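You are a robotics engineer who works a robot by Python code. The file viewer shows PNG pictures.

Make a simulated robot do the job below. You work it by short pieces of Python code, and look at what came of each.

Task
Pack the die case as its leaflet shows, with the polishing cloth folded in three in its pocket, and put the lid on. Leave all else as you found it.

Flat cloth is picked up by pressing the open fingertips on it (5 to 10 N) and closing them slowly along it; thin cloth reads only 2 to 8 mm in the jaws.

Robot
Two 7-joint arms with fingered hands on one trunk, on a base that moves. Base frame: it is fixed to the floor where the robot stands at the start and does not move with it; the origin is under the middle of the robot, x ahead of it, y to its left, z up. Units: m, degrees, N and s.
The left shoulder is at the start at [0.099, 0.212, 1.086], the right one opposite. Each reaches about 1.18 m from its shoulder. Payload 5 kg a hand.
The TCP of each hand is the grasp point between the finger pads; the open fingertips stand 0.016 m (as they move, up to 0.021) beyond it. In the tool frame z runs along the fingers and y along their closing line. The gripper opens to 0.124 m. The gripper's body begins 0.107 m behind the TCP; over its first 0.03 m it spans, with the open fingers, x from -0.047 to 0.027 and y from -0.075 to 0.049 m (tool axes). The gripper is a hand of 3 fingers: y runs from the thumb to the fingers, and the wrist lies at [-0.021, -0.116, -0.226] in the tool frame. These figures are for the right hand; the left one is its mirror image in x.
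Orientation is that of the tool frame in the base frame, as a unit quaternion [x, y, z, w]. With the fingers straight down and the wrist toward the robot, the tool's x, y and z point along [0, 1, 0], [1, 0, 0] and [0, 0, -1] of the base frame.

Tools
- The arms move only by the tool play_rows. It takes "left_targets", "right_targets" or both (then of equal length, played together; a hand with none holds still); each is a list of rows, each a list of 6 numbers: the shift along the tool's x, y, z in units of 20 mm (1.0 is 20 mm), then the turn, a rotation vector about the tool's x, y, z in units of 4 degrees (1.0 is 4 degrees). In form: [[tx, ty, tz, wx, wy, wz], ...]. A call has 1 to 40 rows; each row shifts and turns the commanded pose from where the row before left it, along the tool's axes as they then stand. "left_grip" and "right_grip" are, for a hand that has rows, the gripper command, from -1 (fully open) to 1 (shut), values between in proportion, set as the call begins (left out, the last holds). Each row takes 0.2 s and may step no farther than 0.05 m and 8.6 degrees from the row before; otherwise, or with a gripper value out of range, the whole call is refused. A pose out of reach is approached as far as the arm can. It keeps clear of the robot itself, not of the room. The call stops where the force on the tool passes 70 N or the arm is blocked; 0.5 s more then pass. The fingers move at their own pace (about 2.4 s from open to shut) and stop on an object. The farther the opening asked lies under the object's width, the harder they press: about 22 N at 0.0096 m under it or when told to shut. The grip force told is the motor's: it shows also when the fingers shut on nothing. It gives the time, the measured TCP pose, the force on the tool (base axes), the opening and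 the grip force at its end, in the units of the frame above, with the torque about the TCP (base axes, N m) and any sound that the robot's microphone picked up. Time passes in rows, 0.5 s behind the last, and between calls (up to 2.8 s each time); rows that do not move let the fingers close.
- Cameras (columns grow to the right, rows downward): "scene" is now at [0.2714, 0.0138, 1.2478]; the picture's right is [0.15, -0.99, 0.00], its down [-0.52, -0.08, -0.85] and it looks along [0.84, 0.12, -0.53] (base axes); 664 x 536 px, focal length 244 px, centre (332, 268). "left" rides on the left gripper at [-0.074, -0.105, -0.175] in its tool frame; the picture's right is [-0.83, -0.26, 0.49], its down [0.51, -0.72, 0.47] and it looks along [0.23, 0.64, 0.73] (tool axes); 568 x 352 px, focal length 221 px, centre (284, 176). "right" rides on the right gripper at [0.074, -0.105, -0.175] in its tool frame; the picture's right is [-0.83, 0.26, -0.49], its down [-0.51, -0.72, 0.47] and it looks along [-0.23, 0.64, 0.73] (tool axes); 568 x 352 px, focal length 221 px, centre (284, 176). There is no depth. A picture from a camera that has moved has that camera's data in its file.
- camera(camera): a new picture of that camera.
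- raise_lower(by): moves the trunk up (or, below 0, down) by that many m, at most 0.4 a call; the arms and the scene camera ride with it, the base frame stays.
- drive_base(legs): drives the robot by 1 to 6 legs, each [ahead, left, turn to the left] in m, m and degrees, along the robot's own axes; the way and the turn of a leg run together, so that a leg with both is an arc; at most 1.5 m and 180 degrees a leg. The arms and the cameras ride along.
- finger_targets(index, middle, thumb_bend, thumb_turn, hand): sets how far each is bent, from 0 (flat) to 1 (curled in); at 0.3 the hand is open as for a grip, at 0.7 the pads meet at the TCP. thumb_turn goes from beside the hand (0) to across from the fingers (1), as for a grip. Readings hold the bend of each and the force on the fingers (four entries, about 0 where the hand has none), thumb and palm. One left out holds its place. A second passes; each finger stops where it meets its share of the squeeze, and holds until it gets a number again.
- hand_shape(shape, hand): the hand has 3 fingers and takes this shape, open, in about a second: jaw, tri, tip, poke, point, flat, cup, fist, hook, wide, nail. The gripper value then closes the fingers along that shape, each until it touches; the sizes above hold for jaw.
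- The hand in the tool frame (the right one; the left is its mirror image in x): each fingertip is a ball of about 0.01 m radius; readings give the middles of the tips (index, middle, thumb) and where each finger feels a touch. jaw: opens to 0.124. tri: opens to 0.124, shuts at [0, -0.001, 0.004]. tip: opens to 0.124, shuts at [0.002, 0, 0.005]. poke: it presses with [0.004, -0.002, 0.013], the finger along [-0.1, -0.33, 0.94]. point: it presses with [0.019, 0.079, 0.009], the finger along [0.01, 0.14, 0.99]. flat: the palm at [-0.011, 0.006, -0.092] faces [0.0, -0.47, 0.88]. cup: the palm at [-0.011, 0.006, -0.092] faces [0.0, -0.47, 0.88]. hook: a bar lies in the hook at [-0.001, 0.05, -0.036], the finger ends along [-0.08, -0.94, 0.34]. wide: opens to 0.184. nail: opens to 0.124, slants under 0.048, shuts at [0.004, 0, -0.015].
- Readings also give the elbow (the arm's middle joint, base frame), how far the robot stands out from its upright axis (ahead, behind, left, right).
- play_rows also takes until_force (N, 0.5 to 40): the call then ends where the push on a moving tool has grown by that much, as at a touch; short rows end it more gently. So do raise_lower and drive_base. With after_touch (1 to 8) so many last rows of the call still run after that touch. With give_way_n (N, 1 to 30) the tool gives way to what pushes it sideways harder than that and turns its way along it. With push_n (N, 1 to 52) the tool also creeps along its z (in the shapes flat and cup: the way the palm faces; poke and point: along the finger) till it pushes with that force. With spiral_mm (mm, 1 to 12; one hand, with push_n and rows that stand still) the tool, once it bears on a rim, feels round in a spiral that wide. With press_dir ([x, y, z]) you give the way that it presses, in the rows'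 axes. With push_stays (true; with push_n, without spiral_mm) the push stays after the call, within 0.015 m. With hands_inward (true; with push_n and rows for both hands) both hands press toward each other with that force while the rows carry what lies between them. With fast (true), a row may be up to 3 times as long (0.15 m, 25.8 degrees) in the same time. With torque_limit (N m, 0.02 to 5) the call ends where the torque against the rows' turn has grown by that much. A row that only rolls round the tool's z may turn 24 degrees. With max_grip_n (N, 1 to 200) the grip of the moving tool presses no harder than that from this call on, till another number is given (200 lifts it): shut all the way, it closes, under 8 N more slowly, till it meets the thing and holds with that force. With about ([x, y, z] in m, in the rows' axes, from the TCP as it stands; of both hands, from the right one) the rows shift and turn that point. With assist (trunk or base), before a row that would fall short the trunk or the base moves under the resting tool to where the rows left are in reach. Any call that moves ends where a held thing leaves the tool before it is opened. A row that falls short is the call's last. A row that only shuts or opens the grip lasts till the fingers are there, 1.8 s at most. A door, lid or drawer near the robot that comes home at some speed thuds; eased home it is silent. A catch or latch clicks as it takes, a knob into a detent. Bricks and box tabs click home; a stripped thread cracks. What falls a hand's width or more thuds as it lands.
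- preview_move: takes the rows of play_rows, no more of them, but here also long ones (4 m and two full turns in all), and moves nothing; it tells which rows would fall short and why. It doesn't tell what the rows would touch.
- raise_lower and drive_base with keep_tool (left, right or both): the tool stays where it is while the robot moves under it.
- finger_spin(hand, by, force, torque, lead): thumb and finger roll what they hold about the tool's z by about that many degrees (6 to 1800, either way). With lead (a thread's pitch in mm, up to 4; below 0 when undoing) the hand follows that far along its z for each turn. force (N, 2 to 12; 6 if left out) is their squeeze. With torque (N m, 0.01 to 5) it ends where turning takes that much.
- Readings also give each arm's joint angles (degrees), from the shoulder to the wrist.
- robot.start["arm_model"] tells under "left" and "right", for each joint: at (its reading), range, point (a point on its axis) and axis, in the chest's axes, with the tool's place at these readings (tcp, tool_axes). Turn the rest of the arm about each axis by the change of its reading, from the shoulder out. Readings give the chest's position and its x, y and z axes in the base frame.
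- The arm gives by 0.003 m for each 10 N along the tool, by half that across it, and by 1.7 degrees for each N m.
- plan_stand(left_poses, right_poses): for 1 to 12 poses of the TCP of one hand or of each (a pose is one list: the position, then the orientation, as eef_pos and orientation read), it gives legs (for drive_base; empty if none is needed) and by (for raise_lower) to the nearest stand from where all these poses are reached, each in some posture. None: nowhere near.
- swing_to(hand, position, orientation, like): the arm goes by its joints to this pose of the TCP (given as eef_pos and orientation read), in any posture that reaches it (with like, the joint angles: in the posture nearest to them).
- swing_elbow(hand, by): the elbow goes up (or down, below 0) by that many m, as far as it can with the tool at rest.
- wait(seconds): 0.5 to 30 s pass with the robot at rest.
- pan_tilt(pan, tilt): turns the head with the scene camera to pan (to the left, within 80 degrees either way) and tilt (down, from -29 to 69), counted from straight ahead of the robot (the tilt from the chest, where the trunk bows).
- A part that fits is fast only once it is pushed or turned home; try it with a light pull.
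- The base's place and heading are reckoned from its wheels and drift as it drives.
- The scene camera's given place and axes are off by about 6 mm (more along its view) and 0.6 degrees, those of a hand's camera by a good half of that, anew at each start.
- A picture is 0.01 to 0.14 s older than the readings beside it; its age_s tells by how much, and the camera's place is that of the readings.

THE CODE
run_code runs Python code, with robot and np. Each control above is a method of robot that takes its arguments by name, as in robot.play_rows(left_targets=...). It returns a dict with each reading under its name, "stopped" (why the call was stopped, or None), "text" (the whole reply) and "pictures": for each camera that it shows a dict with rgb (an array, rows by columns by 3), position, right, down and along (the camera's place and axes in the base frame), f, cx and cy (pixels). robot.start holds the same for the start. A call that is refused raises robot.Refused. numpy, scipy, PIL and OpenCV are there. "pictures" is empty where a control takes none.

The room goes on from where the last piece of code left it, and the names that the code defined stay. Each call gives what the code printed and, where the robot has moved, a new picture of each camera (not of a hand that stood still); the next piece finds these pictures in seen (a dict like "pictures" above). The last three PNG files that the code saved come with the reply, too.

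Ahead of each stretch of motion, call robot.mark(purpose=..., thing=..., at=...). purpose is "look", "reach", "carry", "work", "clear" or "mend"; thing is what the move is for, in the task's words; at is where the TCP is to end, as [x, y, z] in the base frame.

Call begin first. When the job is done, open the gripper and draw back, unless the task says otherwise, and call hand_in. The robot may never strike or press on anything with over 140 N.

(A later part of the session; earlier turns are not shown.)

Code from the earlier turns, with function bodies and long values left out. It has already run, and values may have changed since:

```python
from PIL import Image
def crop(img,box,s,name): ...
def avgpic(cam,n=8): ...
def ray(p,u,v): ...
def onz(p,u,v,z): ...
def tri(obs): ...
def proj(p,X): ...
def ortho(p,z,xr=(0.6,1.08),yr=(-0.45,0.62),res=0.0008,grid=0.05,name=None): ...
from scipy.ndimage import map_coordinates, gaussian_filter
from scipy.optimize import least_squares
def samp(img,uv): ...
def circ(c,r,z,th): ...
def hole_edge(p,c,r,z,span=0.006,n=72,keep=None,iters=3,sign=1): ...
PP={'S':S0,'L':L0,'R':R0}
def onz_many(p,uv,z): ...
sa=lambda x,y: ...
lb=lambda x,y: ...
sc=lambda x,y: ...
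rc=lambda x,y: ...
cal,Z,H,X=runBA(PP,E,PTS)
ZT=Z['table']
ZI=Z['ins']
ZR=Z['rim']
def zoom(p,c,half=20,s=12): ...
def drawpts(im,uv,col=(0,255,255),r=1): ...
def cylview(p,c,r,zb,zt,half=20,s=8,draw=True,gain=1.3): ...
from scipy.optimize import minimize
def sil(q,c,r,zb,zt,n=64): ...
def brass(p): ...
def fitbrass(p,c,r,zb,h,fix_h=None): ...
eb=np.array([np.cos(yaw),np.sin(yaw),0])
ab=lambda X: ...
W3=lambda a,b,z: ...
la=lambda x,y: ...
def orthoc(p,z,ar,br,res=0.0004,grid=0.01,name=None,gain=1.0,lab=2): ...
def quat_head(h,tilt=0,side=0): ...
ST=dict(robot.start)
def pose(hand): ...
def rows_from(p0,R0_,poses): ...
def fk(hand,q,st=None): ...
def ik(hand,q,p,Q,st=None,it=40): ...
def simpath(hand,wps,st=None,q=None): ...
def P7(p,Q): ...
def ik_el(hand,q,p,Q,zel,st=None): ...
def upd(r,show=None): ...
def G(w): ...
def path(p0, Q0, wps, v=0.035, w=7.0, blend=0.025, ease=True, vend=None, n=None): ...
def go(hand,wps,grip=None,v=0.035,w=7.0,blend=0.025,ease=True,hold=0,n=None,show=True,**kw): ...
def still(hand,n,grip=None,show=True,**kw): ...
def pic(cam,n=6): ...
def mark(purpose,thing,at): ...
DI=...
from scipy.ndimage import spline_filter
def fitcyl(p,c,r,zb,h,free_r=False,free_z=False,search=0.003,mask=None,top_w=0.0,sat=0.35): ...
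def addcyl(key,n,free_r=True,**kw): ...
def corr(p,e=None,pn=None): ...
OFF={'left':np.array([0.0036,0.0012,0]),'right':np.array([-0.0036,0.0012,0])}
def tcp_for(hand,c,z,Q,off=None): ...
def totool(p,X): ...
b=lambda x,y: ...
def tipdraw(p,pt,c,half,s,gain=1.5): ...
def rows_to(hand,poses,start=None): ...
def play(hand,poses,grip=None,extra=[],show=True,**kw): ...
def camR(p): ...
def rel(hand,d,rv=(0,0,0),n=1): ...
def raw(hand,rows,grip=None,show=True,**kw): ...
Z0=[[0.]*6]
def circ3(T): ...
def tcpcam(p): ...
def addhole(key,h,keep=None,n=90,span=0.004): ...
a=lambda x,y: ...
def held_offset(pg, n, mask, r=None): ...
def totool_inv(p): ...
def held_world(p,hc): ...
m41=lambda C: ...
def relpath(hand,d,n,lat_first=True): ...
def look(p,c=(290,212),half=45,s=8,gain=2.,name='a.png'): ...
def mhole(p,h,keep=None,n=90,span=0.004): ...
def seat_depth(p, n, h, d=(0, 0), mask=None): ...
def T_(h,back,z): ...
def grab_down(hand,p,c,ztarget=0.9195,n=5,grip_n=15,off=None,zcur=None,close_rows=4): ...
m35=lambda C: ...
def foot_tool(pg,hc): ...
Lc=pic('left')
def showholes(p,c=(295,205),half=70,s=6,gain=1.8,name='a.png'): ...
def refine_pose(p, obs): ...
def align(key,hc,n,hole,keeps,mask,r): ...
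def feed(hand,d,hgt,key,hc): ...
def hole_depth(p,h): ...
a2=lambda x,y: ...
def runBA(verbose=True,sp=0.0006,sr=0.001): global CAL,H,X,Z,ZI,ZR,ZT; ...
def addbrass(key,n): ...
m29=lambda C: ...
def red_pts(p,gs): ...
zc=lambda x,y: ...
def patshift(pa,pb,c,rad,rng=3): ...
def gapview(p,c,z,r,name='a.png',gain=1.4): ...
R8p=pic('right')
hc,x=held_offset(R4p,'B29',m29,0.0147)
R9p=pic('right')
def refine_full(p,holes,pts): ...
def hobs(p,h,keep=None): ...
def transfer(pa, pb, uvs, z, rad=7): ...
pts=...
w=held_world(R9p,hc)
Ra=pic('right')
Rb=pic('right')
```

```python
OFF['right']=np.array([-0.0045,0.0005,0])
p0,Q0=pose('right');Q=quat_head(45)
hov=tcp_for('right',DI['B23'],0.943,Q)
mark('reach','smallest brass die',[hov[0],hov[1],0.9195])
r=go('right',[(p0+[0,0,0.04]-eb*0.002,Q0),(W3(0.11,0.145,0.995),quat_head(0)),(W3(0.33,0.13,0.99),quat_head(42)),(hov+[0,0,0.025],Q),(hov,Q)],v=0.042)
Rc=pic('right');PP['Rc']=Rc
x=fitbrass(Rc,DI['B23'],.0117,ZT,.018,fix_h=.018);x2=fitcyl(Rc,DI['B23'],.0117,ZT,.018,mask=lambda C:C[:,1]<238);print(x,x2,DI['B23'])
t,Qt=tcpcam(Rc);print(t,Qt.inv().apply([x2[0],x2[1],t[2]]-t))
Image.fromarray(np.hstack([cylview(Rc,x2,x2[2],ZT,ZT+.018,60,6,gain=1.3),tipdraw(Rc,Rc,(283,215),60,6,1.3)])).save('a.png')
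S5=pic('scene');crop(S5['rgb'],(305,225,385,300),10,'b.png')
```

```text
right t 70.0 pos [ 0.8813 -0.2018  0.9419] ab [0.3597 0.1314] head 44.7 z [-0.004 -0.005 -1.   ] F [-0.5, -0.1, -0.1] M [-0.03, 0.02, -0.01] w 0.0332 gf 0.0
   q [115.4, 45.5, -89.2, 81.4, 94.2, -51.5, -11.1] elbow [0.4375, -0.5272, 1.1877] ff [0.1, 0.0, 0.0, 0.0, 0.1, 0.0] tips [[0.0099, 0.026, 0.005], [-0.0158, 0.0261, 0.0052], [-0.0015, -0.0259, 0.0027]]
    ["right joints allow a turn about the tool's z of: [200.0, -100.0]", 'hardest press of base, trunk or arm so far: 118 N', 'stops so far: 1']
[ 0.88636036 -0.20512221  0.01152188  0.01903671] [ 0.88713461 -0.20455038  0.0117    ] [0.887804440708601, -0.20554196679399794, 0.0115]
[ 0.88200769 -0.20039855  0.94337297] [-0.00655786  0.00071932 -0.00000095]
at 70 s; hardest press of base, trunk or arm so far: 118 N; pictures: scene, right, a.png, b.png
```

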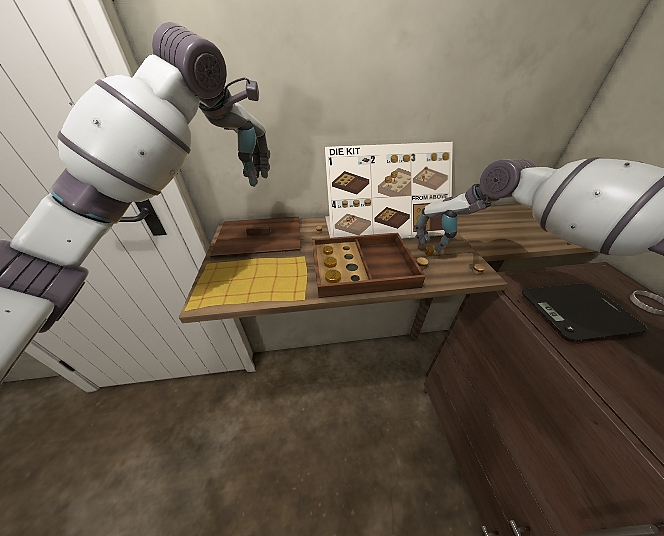

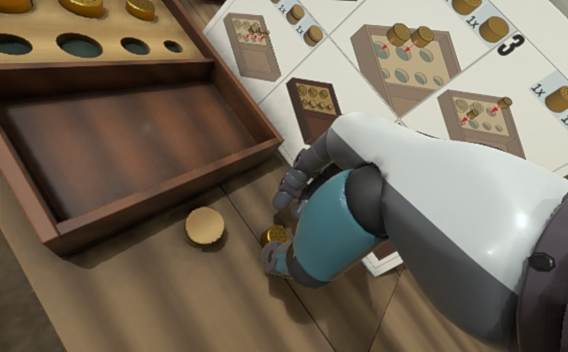

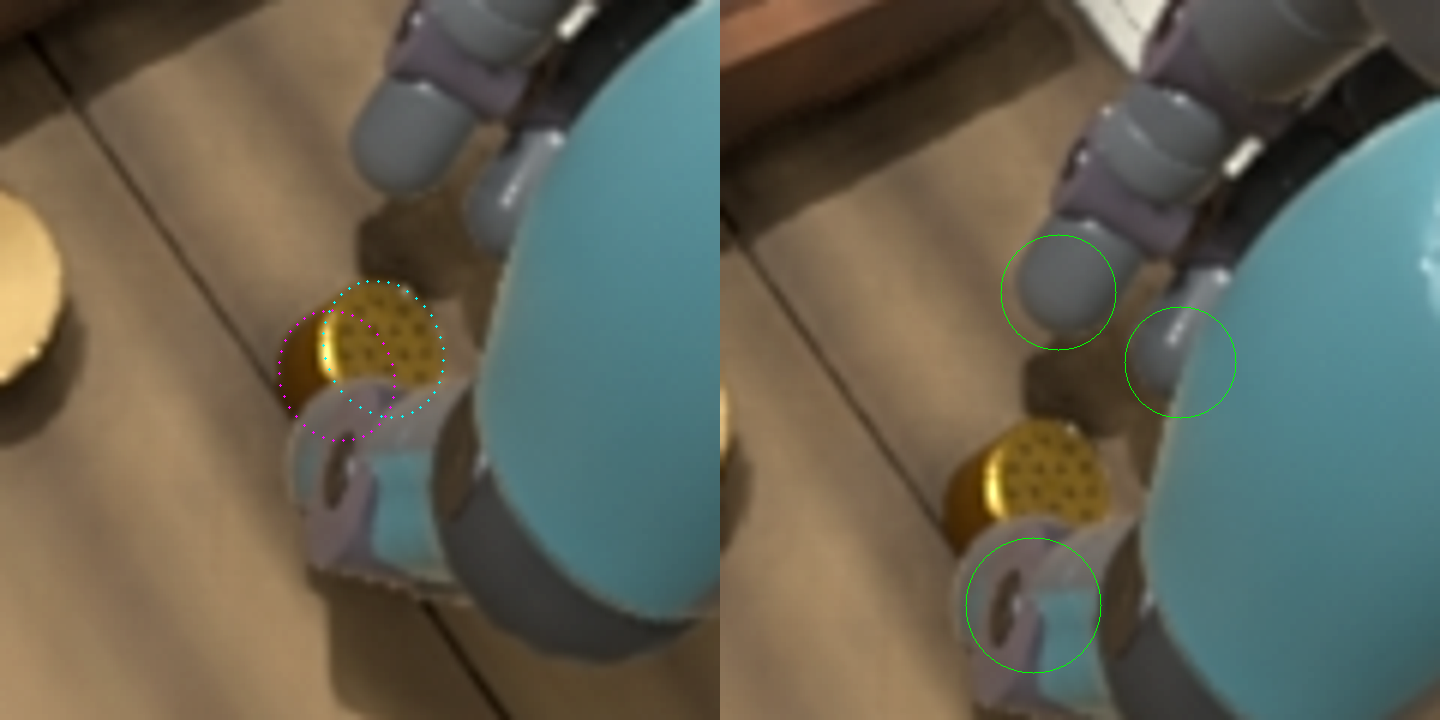

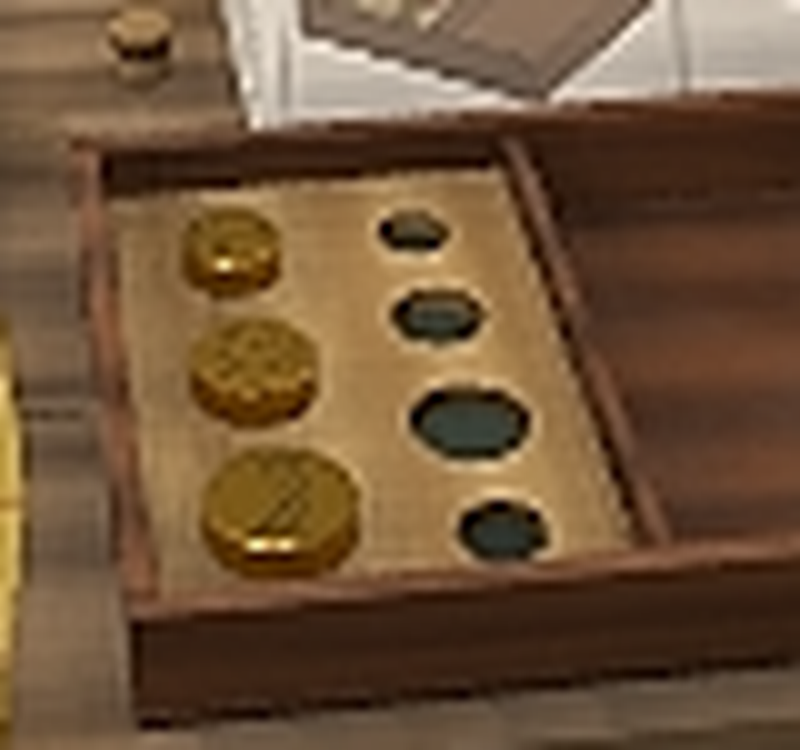

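```python
grab_down('right',Rc,x2,close_rows=5)
Rd=pic('right');PP['Rd']=Rd;print(tcpcam(Rd)[0]);print(circ3(ST['right_touch']))
m23=lambda C:(C[:,0]<292)&(C[:,1]<233)
hc,x=held_offset(Rd,'B23',m23,0.0117);ft=foot_tool(Rd,hc);print(x,ft)
Image.fromarray(cylview(Rd,x,x[2],ZT,ZT+.018,30,12,gain=1.5)).save('a.png')
```

```text
move [ 0.0016 -0.0013 -0.0231]
right t 73.4 pos [ 0.8833 -0.2039  0.9203] ab [0.3623 0.1328] head 44.6 z [-0.004 -0.005 -1.   ] F [-0.1, 0.7, 0.1] M [0.0, -0.01, 0.0] w 0.0117 gf 10.7
   q [113.6, 45.3, -89.1, 80.9, 93.5, -50.2, -11.7] elbow [0.4382, -0.5257, 1.1755] ff [0.5, 4.0, 0.0, 0.0, 3.7, 0.0] tips [[0.0072, 0.0036, 0.0035], [-0.0154, 0.0167, 0.0054], [0.0017, -0.0192, 0.0028]]
    ['left_mean force: [-0.09, 0.13, 0.12]', 'right_mean force: [-0.12, 0.0, -0.02]', 'right_touch: [[0.0, 0.0021, 0.0034], [-0.0145, 0.0093, 0.0053], [-0.0053, -0.0118, 0.0022]]', "right joints allow a turn about the tool's z of: [200.0, -100.0]", 'hardest press of base, trunk or arm so far: 118 N', 'stops so far: 1']
[ 0.88429196 -0.20188574  0.9198965 ]
(array([-0.01092239, -0.00169578]), np.float64(0.011563152521130484))
[ 0.88607622 -0.2079446   0.0117    ] [-0.00554917 -0.0028933   0.01820715]
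at 73 s; hardest press of base, trunk or arm so far: 118 N; pictures: scene, right, a.png
```

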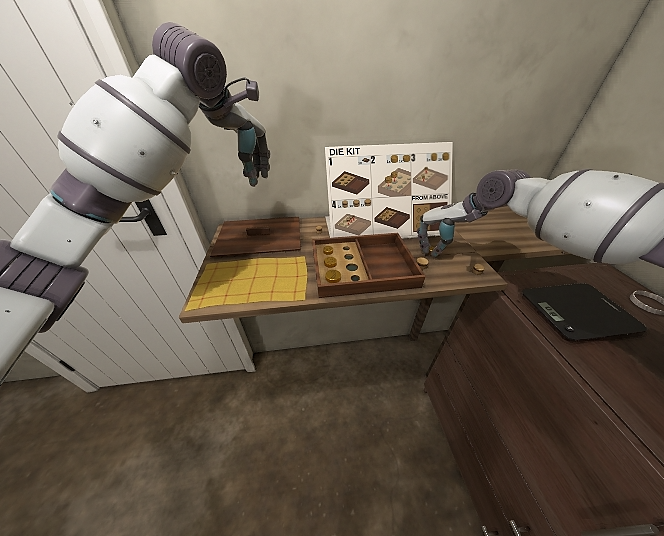

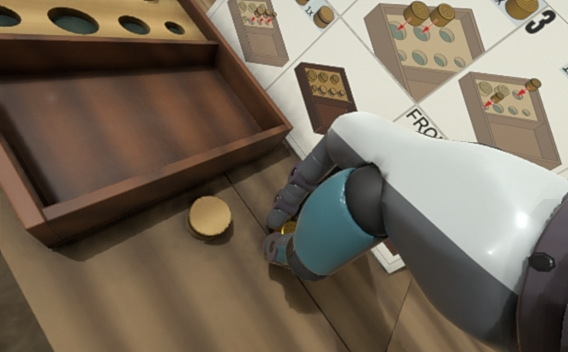

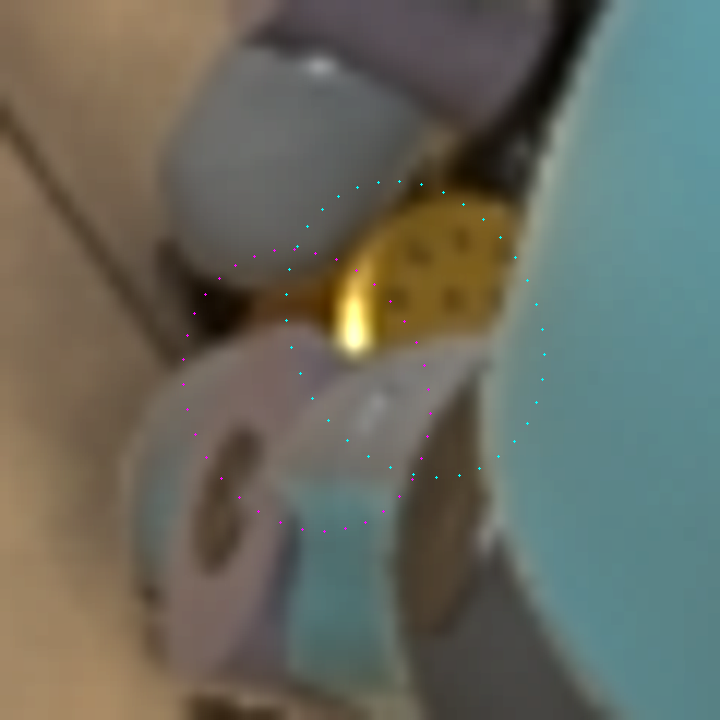

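```python
mark('mend','smallest brass die',ST['right_eef_pos'])
r=raw('right',Z0*3,grip=G(0.034))
Re=pic('right');PP['Re']=Re
t,Qt=tcpcam(Re);c0=t+Qt.apply([-0.011,-0.002,0])
x=fitcyl(Re,c0,.0117,ZT,.018,mask=lambda C:(C[:,0]<298)&(C[:,1]<236),search=.004);print(x,Qt.inv().apply([x[0],x[1],t[2]]-t))
Image.fromarray(cylview(Re,x,x[2],ZT,ZT+.018,30,12,gain=1.5)).save('a.png')
```

```text
right t 75.2 pos [ 0.8833 -0.2039  0.9199] ab [0.3623 0.1328] head 44.7 z [-0.002 -0.004 -1.   ] F [-0.1, 0.3, -0.5] M [0.0, 0.03, 0.03] w 0.0346 gf 0.1
   q [113.6, 45.3, -89.1, 80.9, 93.5, -50.2, -11.7] elbow [0.4382, -0.5257, 1.1755] ff [0.0, 0.0, 0.0, 0.1, 0.0, 0.0] tips [[0.0081, 0.0255, 0.0049], [-0.016, 0.0271, 0.0053], [0.0004, -0.0283, 0.0033]]
    ['left_mean force: [0.17, 0.07, -0.07]', 'right_mean force: [0.04, 0.0, 0.03]', "right joints allow a turn about the tool's z of: [200.0, -100.0]", 'hardest press of base, trunk or arm so far: 118 N', 'stops so far: 1']
[ 0.89182545 -0.21166177  0.0117    ] [-0.01216495 -0.00161906  0.00001559]
at 75 s; hardest press of base, trunk or arm so far: 118 N; pictures: scene, right, a.png
```

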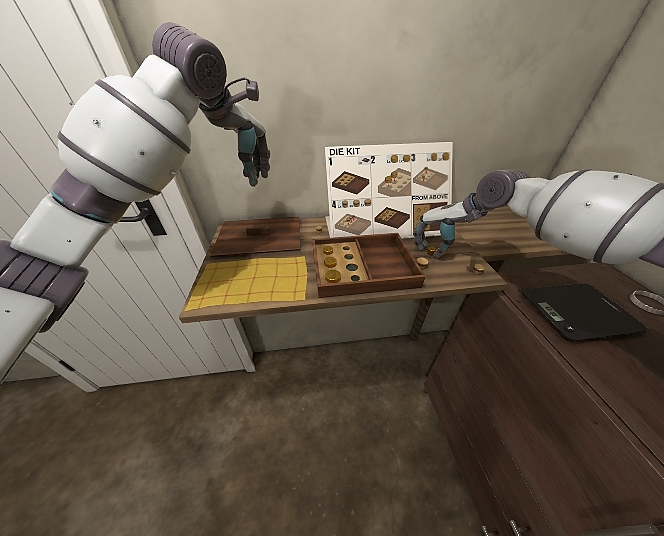

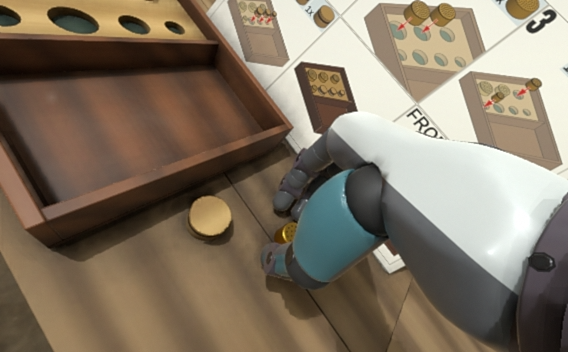

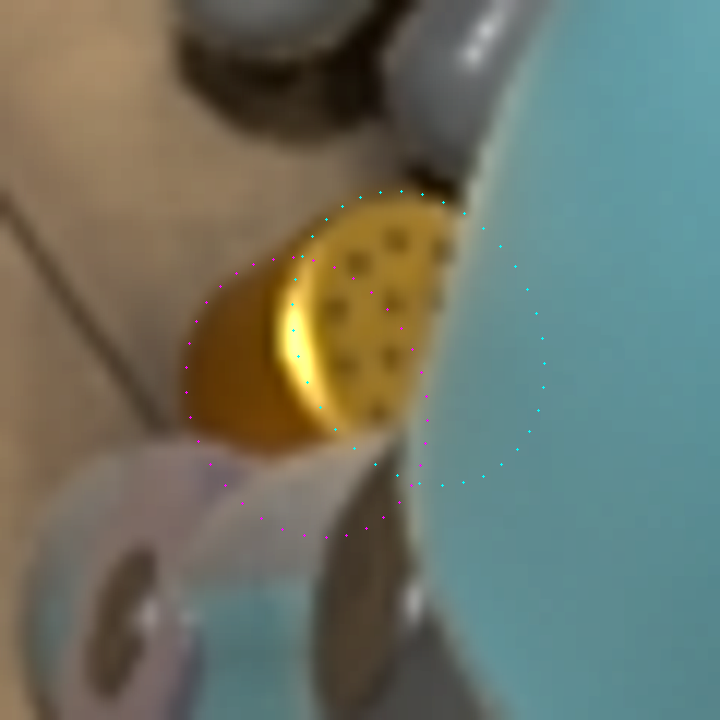

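```python
r=raw('right',[[-0.0045/.02,-0.0015/.02,0,0,0,0],[-0.0042/.02,-0.0015/.02,0,0,0,0]],show=False)
Rf=pic('right');t,Qt=tcpcam(Rf)
xf=fitcyl(Rf,x,.0117,ZT,.018,mask=lambda C:(C[:,0]<296)&(C[:,1]<235),search=.002);print(xf,Qt.inv().apply([xf[0],xf[1],t[2]]-t))
r=raw('right',Z0*4,grip=G(0.011),max_grip_n=15)
Rg=pic('right');PP['Rg']=Rg;print(circ3(ST['right_touch']),patshift(Rf,Rg,(282,225),5,4))
m23=lambda C:(C[:,0]<293)&(C[:,1]<231)
hc,x=held_offset(Rg,'B23',m23,0.0117);ft=foot_tool(Rg,hc);print(x,ft)
Image.fromarray(np.hstack([cylview(Rf,xf,xf[2],ZT,ZT+.018,30,12,gain=1.5),cylview(Rg,x,x[2],ZT,ZT+.018,30,12,gain=1.5)])).save('a.png')
```

```text
[ 0.89257401 -0.21163586  0.0117    ] [-0.00357818  0.00179234 -0.00001042]
right t 77.9 pos [ 0.8861 -0.2122  0.9205] ab [0.371  0.1333] head 44.7 z [-0.002 -0.004 -1.   ] F [-0.8, 0.1, -0.3] M [-0.04, -0.03, 0.02] w 0.0165 gf 13.5
   q [113.3, 45.4, -88.6, 79.9, 94.2, -50.5, -13.1] elbow [0.4364, -0.527, 1.173] ff [6.3, 6.4, 0.0, 0.0, 11.0, 0.0] tips [[0.009, 0.0164, 0.0043], [-0.0157, 0.0173, 0.0048], [0.001, -0.0181, 0.0027]]
    ['left_mean force: [-0.06, -0.12, 0.05]', 'right_mean force: [-0.02, 0.34, -0.03]', 'right_touch: [[0.0043, 0.0109, 0.0037], [-0.0113, 0.0108, 0.0039], [-0.0022, -0.0102, 0.0028]]', "right joints allow a turn about the tool's z of: [200.0, -100.0]", 'hardest press of base, trunk or arm so far: 118 N', 'stops so far: 1']
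(array([-0.00344156,  0.00173366]), np.float64(0.011998067912987928)) [ 0.94  1.4  -1.  ]
[ 0.89404164 -0.21037488  0.0117    ] [-0.00403828  0.00357454  0.01880817]
at 78 s; hardest press of base, trunk or arm so far: 118 N; pictures: scene, right, a.png
```

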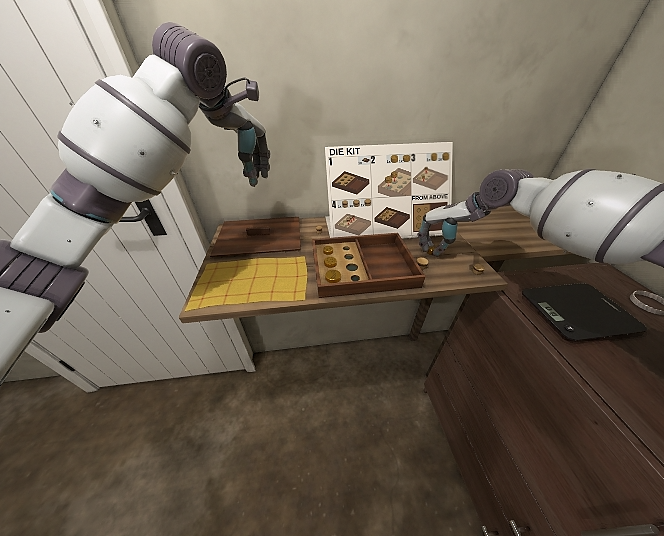

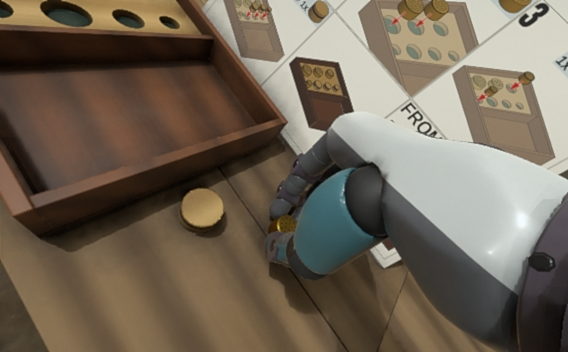

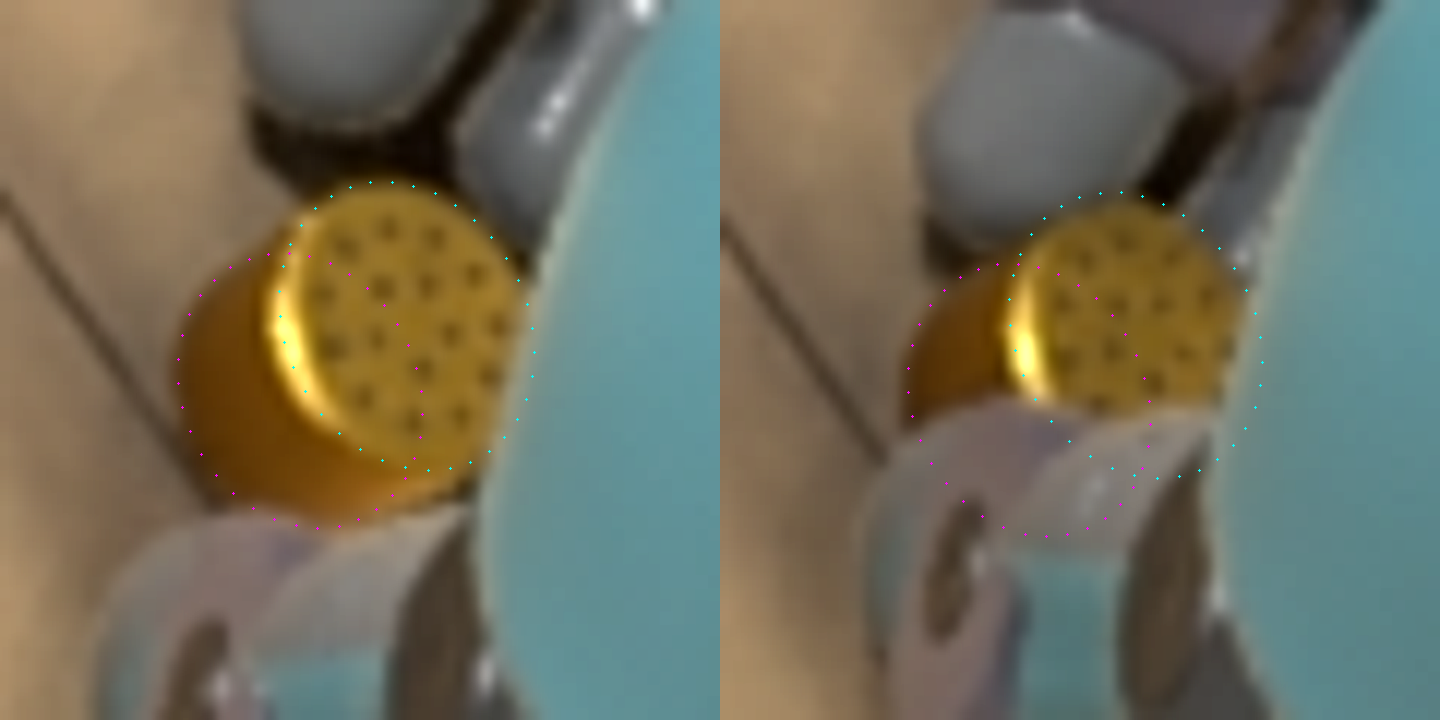

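```python
xf=fitcyl(Rf,xf,.0117,ZT,.018,mask=lambda C:(C[:,0]<295)&(C[:,1]<240),search=.001,free_r=True);print(xf)
def hc_from_open(po,xo,sh,h=0.018):
    q=corr(po);uv=proj(q,[xo[0],xo[1],ZT+h])+sh;w=onz(q,*uv,ZT+h);w[2]=ZT
    return camR(q).inv().apply(w-q['position'])
hc2=hc_from_open(Rf,xf,np.array([1.4,-1.0]));print(foot_tool(Rg,hc2),ft)
hc=hc2;ft=foot_tool(Rg,hc)
p0,Q0=pose('right');Q=quat_head(85)
end=np.array([*H['R1'][:2],ZI+0.009])-Q.apply(ft)
mark('carry','smallest brass die',end-[0,0,0.012])
r=go('right',[(p0+[0,0,0.04],Q0),(W3(0.30,0.105,0.99),quat_head(55)),(W3(0.135,0.045,0.99),quat_head(83)),(end+[0,0,0.03],Q),(end,Q)],v=0.04,blend=0.022)
Rh=pic('right');PP['Rh']=Rh
w=held_world(Rh,hc);print('foot',w,'shift',(H['R1'][:2]-w[:2])*1000,patshift(Rg,Rh,(283,224),5,2))
showholes(Rh,c=(270,190),half=100,s=4,gain=1.4);
```

```text
[ 0.89269557 -0.21206415  0.01206919]
[-0.00508316  0.00335397  0.01861885] [-0.00403828  0.00357454  0.01880817]
right t 80.7 pos [0.7134 0.0157 0.9525] ab [0.1054 0.0273] head 85.2 z [-0.004  0.008 -1.   ] F [-0.6, -0.2, -0.2] M [0.01, -0.01, -0.02] w 0.017 gf 13.4
   q [113.5, 37.1, -86.1, 98.2, 102.7, -57.4, -29.0] elbow [0.4795, -0.4718, 1.1722] ff [7.0, 7.1, 0.0, 0.0, 10.4, 0.1] tips [[0.009, 0.0164, 0.0043], [-0.0162, 0.017, 0.0035], [0.001, -0.0181, 0.0027]]
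    ['right_touch: [[0.0043, 0.011, 0.0042], [-0.0119, 0.0104, 0.0031], [-0.0018, -0.0102, 0.0025]]', "right joints allow a turn about the tool's z of: [180.0, -150.0]", 'hardest press of base, trunk or arm so far: 118 N', 'stops so far: 1']
foot [0.71778591 0.02181855 0.93404412] shift [-0.4834796  -3.66737886] [ 0.98  0.   -0.2 ]
at 81 s; hardest press of base, trunk or arm so far: 118 N; pictures: scene, right, a.png
```

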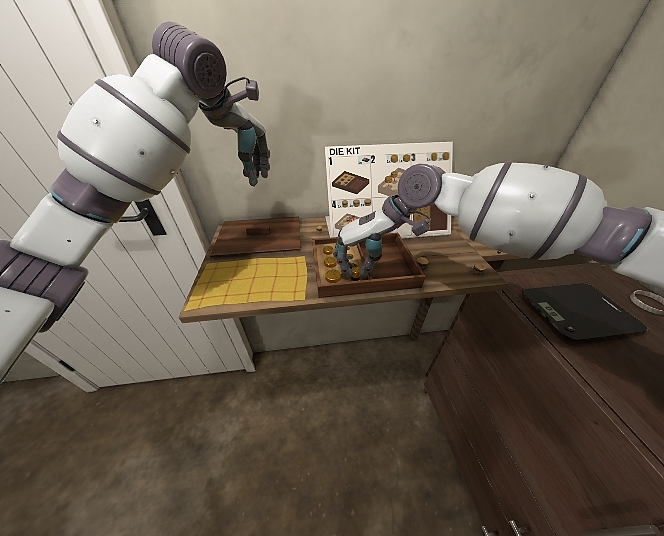

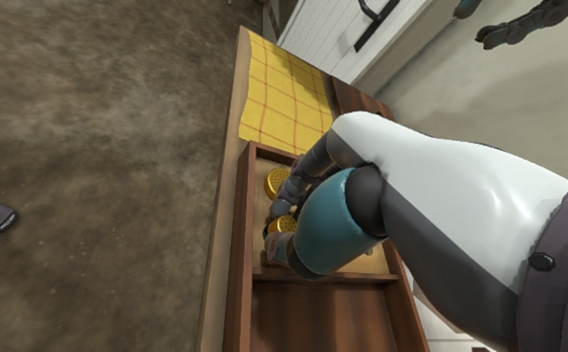

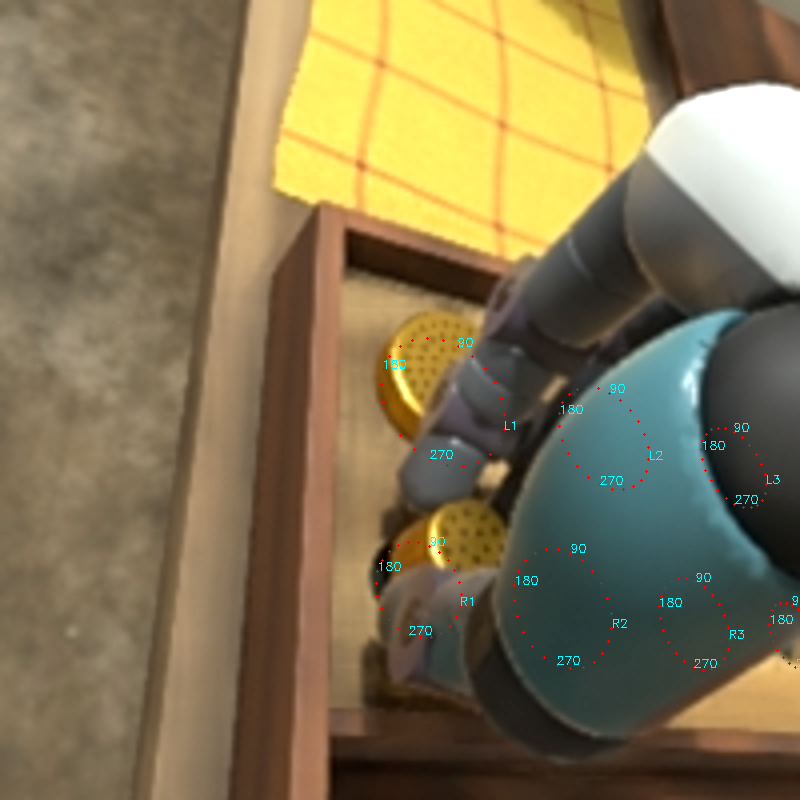

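```python
def match_plane(pa,pb,c,z,rad,mask=None,rng=0.004,res=0.0004):
    # shift (world xy) of the patch around c seen in b relative to a
    qa,qb=corr(pa),corr(pb);g=np.arange(-rad,rad+1e-9,res);xx,yy=np.meshgrid(g,g)
    def O(p,q,ext):
        g=np.arange(-ext,ext+1e-9,res);xx,yy=np.meshgrid(g,g);W=np.stack([c[0]+xx,c[1]+yy,np.full_like(xx,z)],-1)
        I=samp(np.log(p['rgb'].astype(float).mean(2)+10),proj(q,W));return gaussian_filter(I,1.5)-gaussian_filter(I,8),proj(q,W)
    ext=rad+rng+0.002;A,_=O(pa,qa,ext);B,uvb=O(pb,qb,ext);n=A.shape[0];m=n//2
    yy,xx=np.mgrid[:n,:n];M=np.hypot(xx-m,yy-m)*res<rad
    if mask is not None:M&=mask(uvb.reshape(-1,2)).reshape(n,n)
    iy,ix=np.nonzero(M);b=B[M];k=int(rng/res)
    cost=lambda d:-np.corrcoef(b,map_coordinates(A,[iy-d[1],ix-d[0]],order=1))[0,1]
    g=min((cost((i,j)),i,j) for i in range(-k,k+1) for j in range(-k,k+1))
    s=minimize(cost,g[1:],method='Nelder-Mead',options=dict(initial_simplex=np.array(g[1:])+[[0,0],[.5,0],[0,.5]],xatol=.02))
    d=s.x*res;print('match',np.round(c[:2],3),(d*1000).round(2),round(-s.fun,2))
    Xw=np.array([c[0],c[1],z]);return (Xw,proj(qb,Xw+[d[0],d[1],0]),0.2)
mk=lambda C:(C[:,0]-276)*0.82+(C[:,1]-190)*0.57<-1
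pts=[match_plane(Lc,Rh,H['L1'][:2]+[-0.002,0.002],ZI+.010,0.016,mask=mk)]
for g,uv in red_pts(Rh,['g4','g5','g9','g10','g11']).items(): pts.append((X[g],np.array(uv),0.3))
Image.fromarray(np.vstack([np.hstack([orthoc(p,z,(-.01,.16),(-.02,.07),res=.00022,gain=1.5) for p in(Lc,Rh)]) for z in(ZR,ZI)])).save('a.png')
```

```text
match [0.71  0.079] [-2.19  2.86] 0.81
g4 [294.8 146.9] [295.9 147.9]
g5 [295.7 121.3] [296.8 122. ]
g9 [260.2 131.4] [261.4 132.3]
g10 [265.1 106. ] [266.4 106.8]
g11 [265.9  83.9] [266.8  84.4]
at 81 s; hardest press of base, trunk or arm so far: 118 N; pictures: a.png
```

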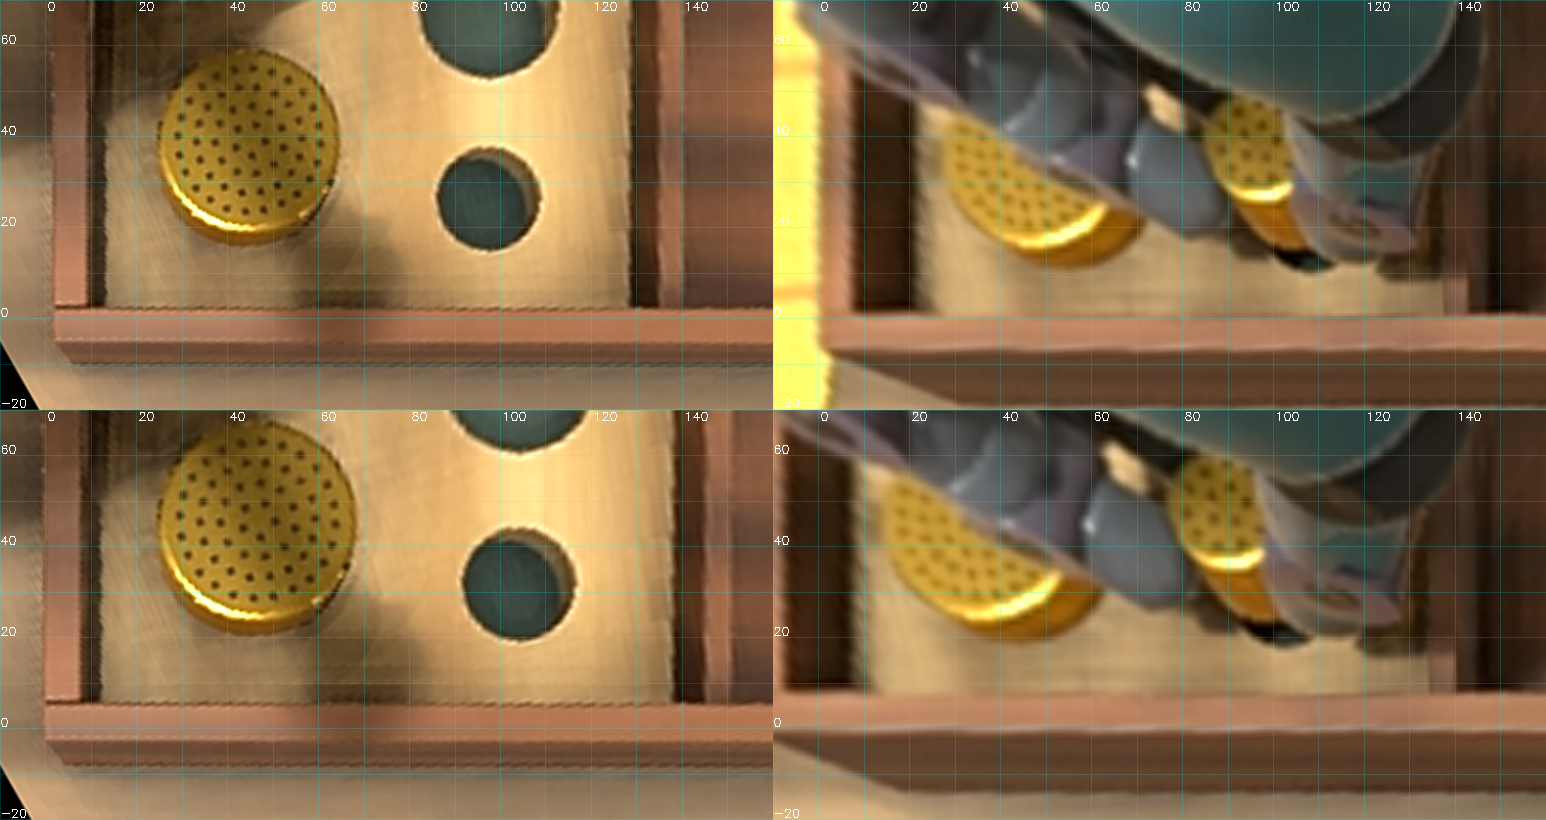

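```python
qh=corr(Rh)
pts2=pts+[(W3(0.0092,0.0022,ZR),proj(qh,W3(0.0076,0.0012,ZR)),0.4),(W3(0.0018,-0.005,ZR),proj(qh,W3(0.0002,-0.0066,ZR)),0.5)]
c,r_,uvs,sd=hole_edge(qh,H['R1'][:2]+[-.001,.001],H['R1'][2],ZI,keep=lambda t:(t>150)&(t<205),n=240,span=.002,iters=1)
refine_full(Rh,{'R1':uvs},pts2)
for Xw,uv,s in pts2: print((proj(corr(Rh),Xw)-uv).round(2),end=' ')
w=held_world(Rh,hc);print('\nfoot',w,(w[2]-ZI)*1000,'shift',(H['R1'][:2]-w[:2])*1000)
Image.fromarray(np.hstack([orthoc(p,ZI,(-.01,.16),(-.02,.07),res=.00022,gain=1.5) for p in(Lc,Rh)])).save('a.png')
```

```text
pn [ 0.98  1.48 -0.2 ] [0.   0.08 0.03] cost 12.56
[-0.02  1.45] [0.16 0.01] [ 0.16 -0.13] [0.2  0.01] [ 0.27 -0.04] [ 0.01 -0.27] [-0.38  0.09] [0.09 0.24] 
foot [0.71945636 0.02081817 0.93410984] 8.656713914690028 shift [-2.15393311 -2.66699768]
at 81 s; hardest press of base, trunk or arm so far: 118 N; pictures: a.png
```

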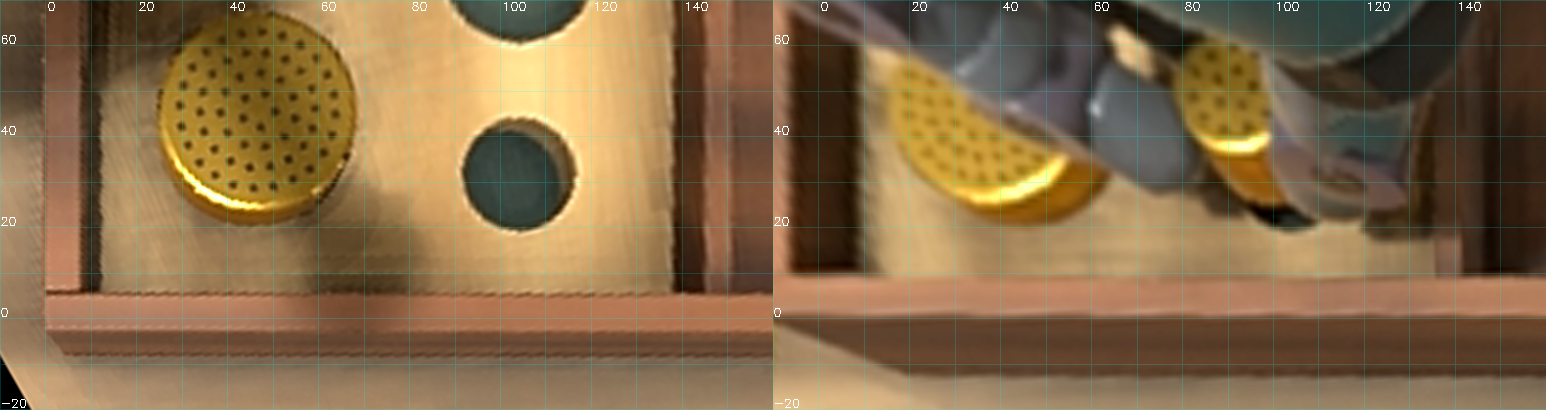

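```python
r=raw('right',rel('right',[-0.0021,-0.0029,-0.0055],n=2))
Ri=pic('right');PP['Ri']=Ri
def chain(pa,pb,feats,masks=None):
    return [match_plane(pa,pb,c,z,rad,mask=m,rng=0.003) for c,z,rad,m in feats]
mk=lambda C:(C[:,0]-276)*0.82+(C[:,1]-190)*0.57<-2
F_=[(H['L1'][:2]+[-0.004,0.003],ZI+.010,0.016,mk),(W3(0.006,-0.001,0)[:2],ZR,0.008,None),(W3(0.14,0.002,0)[:2],ZR-0.003,0.010,None),(X['g9'][:2],Z['cloth'],0.015,None),(X['g4'][:2],Z['cloth'],0.015,None),(X['g10'][:2],Z['cloth'],0.015,None)]
refine_full(Ri,{},chain(Rh,Ri,F_))
w=held_world(Ri,hc);print('foot',w,(w[2]-ZI)*1000,'shift',(H['R1'][:2]-w[:2])*1000,patshift(Rg,Ri,(283,224),5,2))
Image.fromarray(np.hstack([showholes(p,c=(280,228),half=30,s=11,gain=1.6,name=None) for p in(Rh,Ri)])).save('a.png')
```

```text
right t 81.6 pos [0.7097 0.0126 0.9469] ab [0.1074 0.0229] head 85.1 z [-0.004  0.008 -1.   ] F [-1.0, -0.6, -0.1] M [-0.01, -0.05, -0.01] w 0.017 gf 13.6
   q [113.0, 37.6, -86.2, 98.7, 102.4, -57.1, -29.1] elbow [0.476, -0.4736, 1.1656] ff [7.0, 7.3, 0.0, 0.0, 10.5, 0.0] tips [[0.009, 0.0164, 0.0043], [-0.0162, 0.017, 0.0035], [0.001, -0.0181, 0.0027]]
    ['right_touch: [[0.0041, 0.0111, 0.0044], [-0.0126, 0.0109, 0.004], [-0.002, -0.0104, 0.0034]]', "right joints allow a turn about the tool's z of: [180.0, -150.0]", 'hardest press of base, trunk or arm so far: 118 N', 'stops so far: 1']
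match [0.708 0.08 ] [-0.47  0.88] 0.9
match [0.66  0.104] [-0.8   1.04] 0.97
match [ 0.698 -0.024] [-0.8  0.2] 0.55
match [0.668 0.173] [-0.72  1.34] 0.98
match [0.728 0.182] [0.07 2.05] 0.76
match [0.66  0.234] [-0.59  1.81] 1.0
pn [0.42 0.76 1.04] [-0.03 -0.03 -0.03] cost 3.48
foot [0.71717899 0.01729988 0.92850028] 3.0471633182680424 shift [0.12344286 0.85129586] [ 0.98  0.   -0.2 ]
at 82 s; hardest press of base, trunk or arm so far: 118 N; pictures: scene, right, a.png
```

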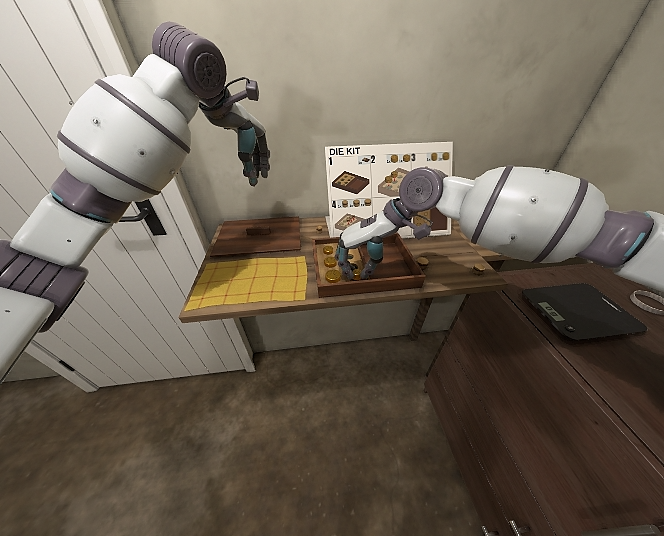

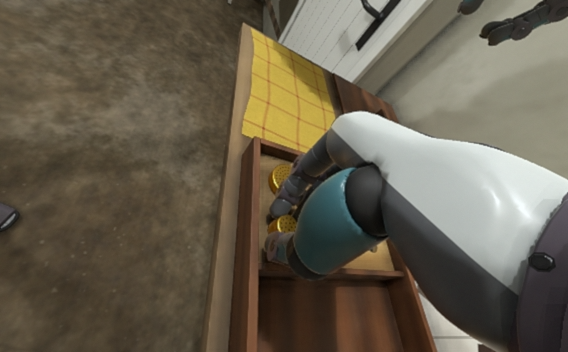

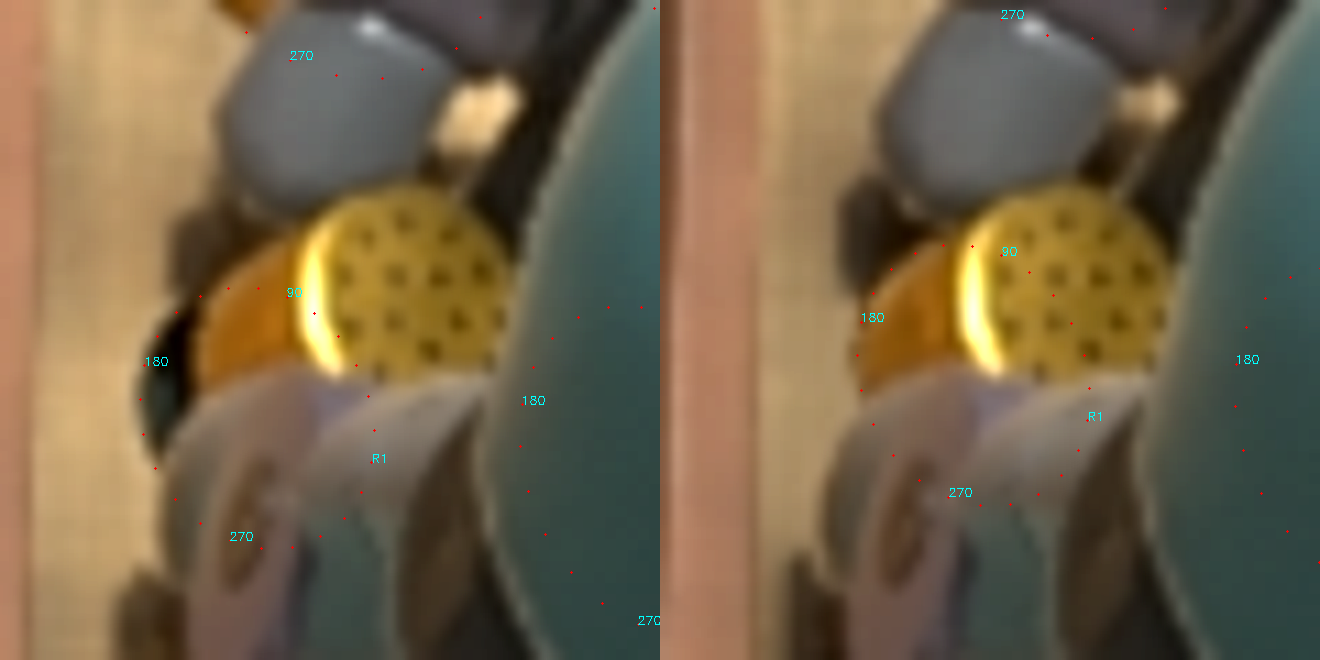

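```python
ims=[]
for p in(Rf,Rg,Rh,Ri):
    im,T=zoom(p,(280,228),16,13);im=np.clip(im*1.5,0,255).astype(np.uint8);q=corr(p);th=np.linspace(0,2*np.pi,36,endpoint=False)
    w=held_world(p,hc) if p is not Rf else np.array([xf[0],xf[1],ZT])
    drawpts(im,T(proj(q,circ(w,.012,w[2],th))),(255,0,255));drawpts(im,T(proj(q,circ(w,.012,w[2]+.018,th))),(0,255,255))
    if p is Rh or p is Ri: drawpts(im,T(proj(q,circ(H['R1'],H['R1'][2],ZI,th))),(255,0,0))
    ims.append(im)
Image.fromarray(np.vstack([np.hstack(ims[:2]),np.hstack(ims[2:])])).resize((1248,1248)).save('a.png')
for p in(Rf,Rg,Rh,Ri): print([ (p['rgb'][229,u].astype(int)@[1,0,-1]) for u in range(263,273)], [int(p['rgb'][229,u,1]) for u in range(263,273)])
```

```text
[np.int64(23), np.int64(23), np.int64(24), np.int64(27), np.int64(36), np.int64(46), np.int64(55), np.int64(59), np.int64(61), np.int64(63)] [59, 64, 62, 62, 50, 38, 36, 39, 40, 41]
[np.int64(20), np.int64(20), np.int64(20), np.int64(22), np.int64(26), np.int64(34), np.int64(44), np.int64(51), np.int64(53), np.int64(55)] [57, 56, 55, 58, 58, 39, 30, 32, 34, 37]
[np.int64(36), np.int64(23), np.int64(7), np.int64(9), np.int64(42), np.int64(66), np.int64(82), np.int64(88), np.int64(91), np.int64(92)] [67, 22, 3, 0, 28, 62, 61, 58, 58, 60]
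[np.int64(44), np.int64(44), np.int64(44), np.int64(44), np.int64(49), np.int64(62), np.int64(74), np.int64(79), np.int64(79), np.int64(79)] [90, 89, 90, 88, 64, 57, 56, 53, 52, 50]
at 82 s; hardest press of base, trunk or arm so far: 118 N; pictures: a.png
```

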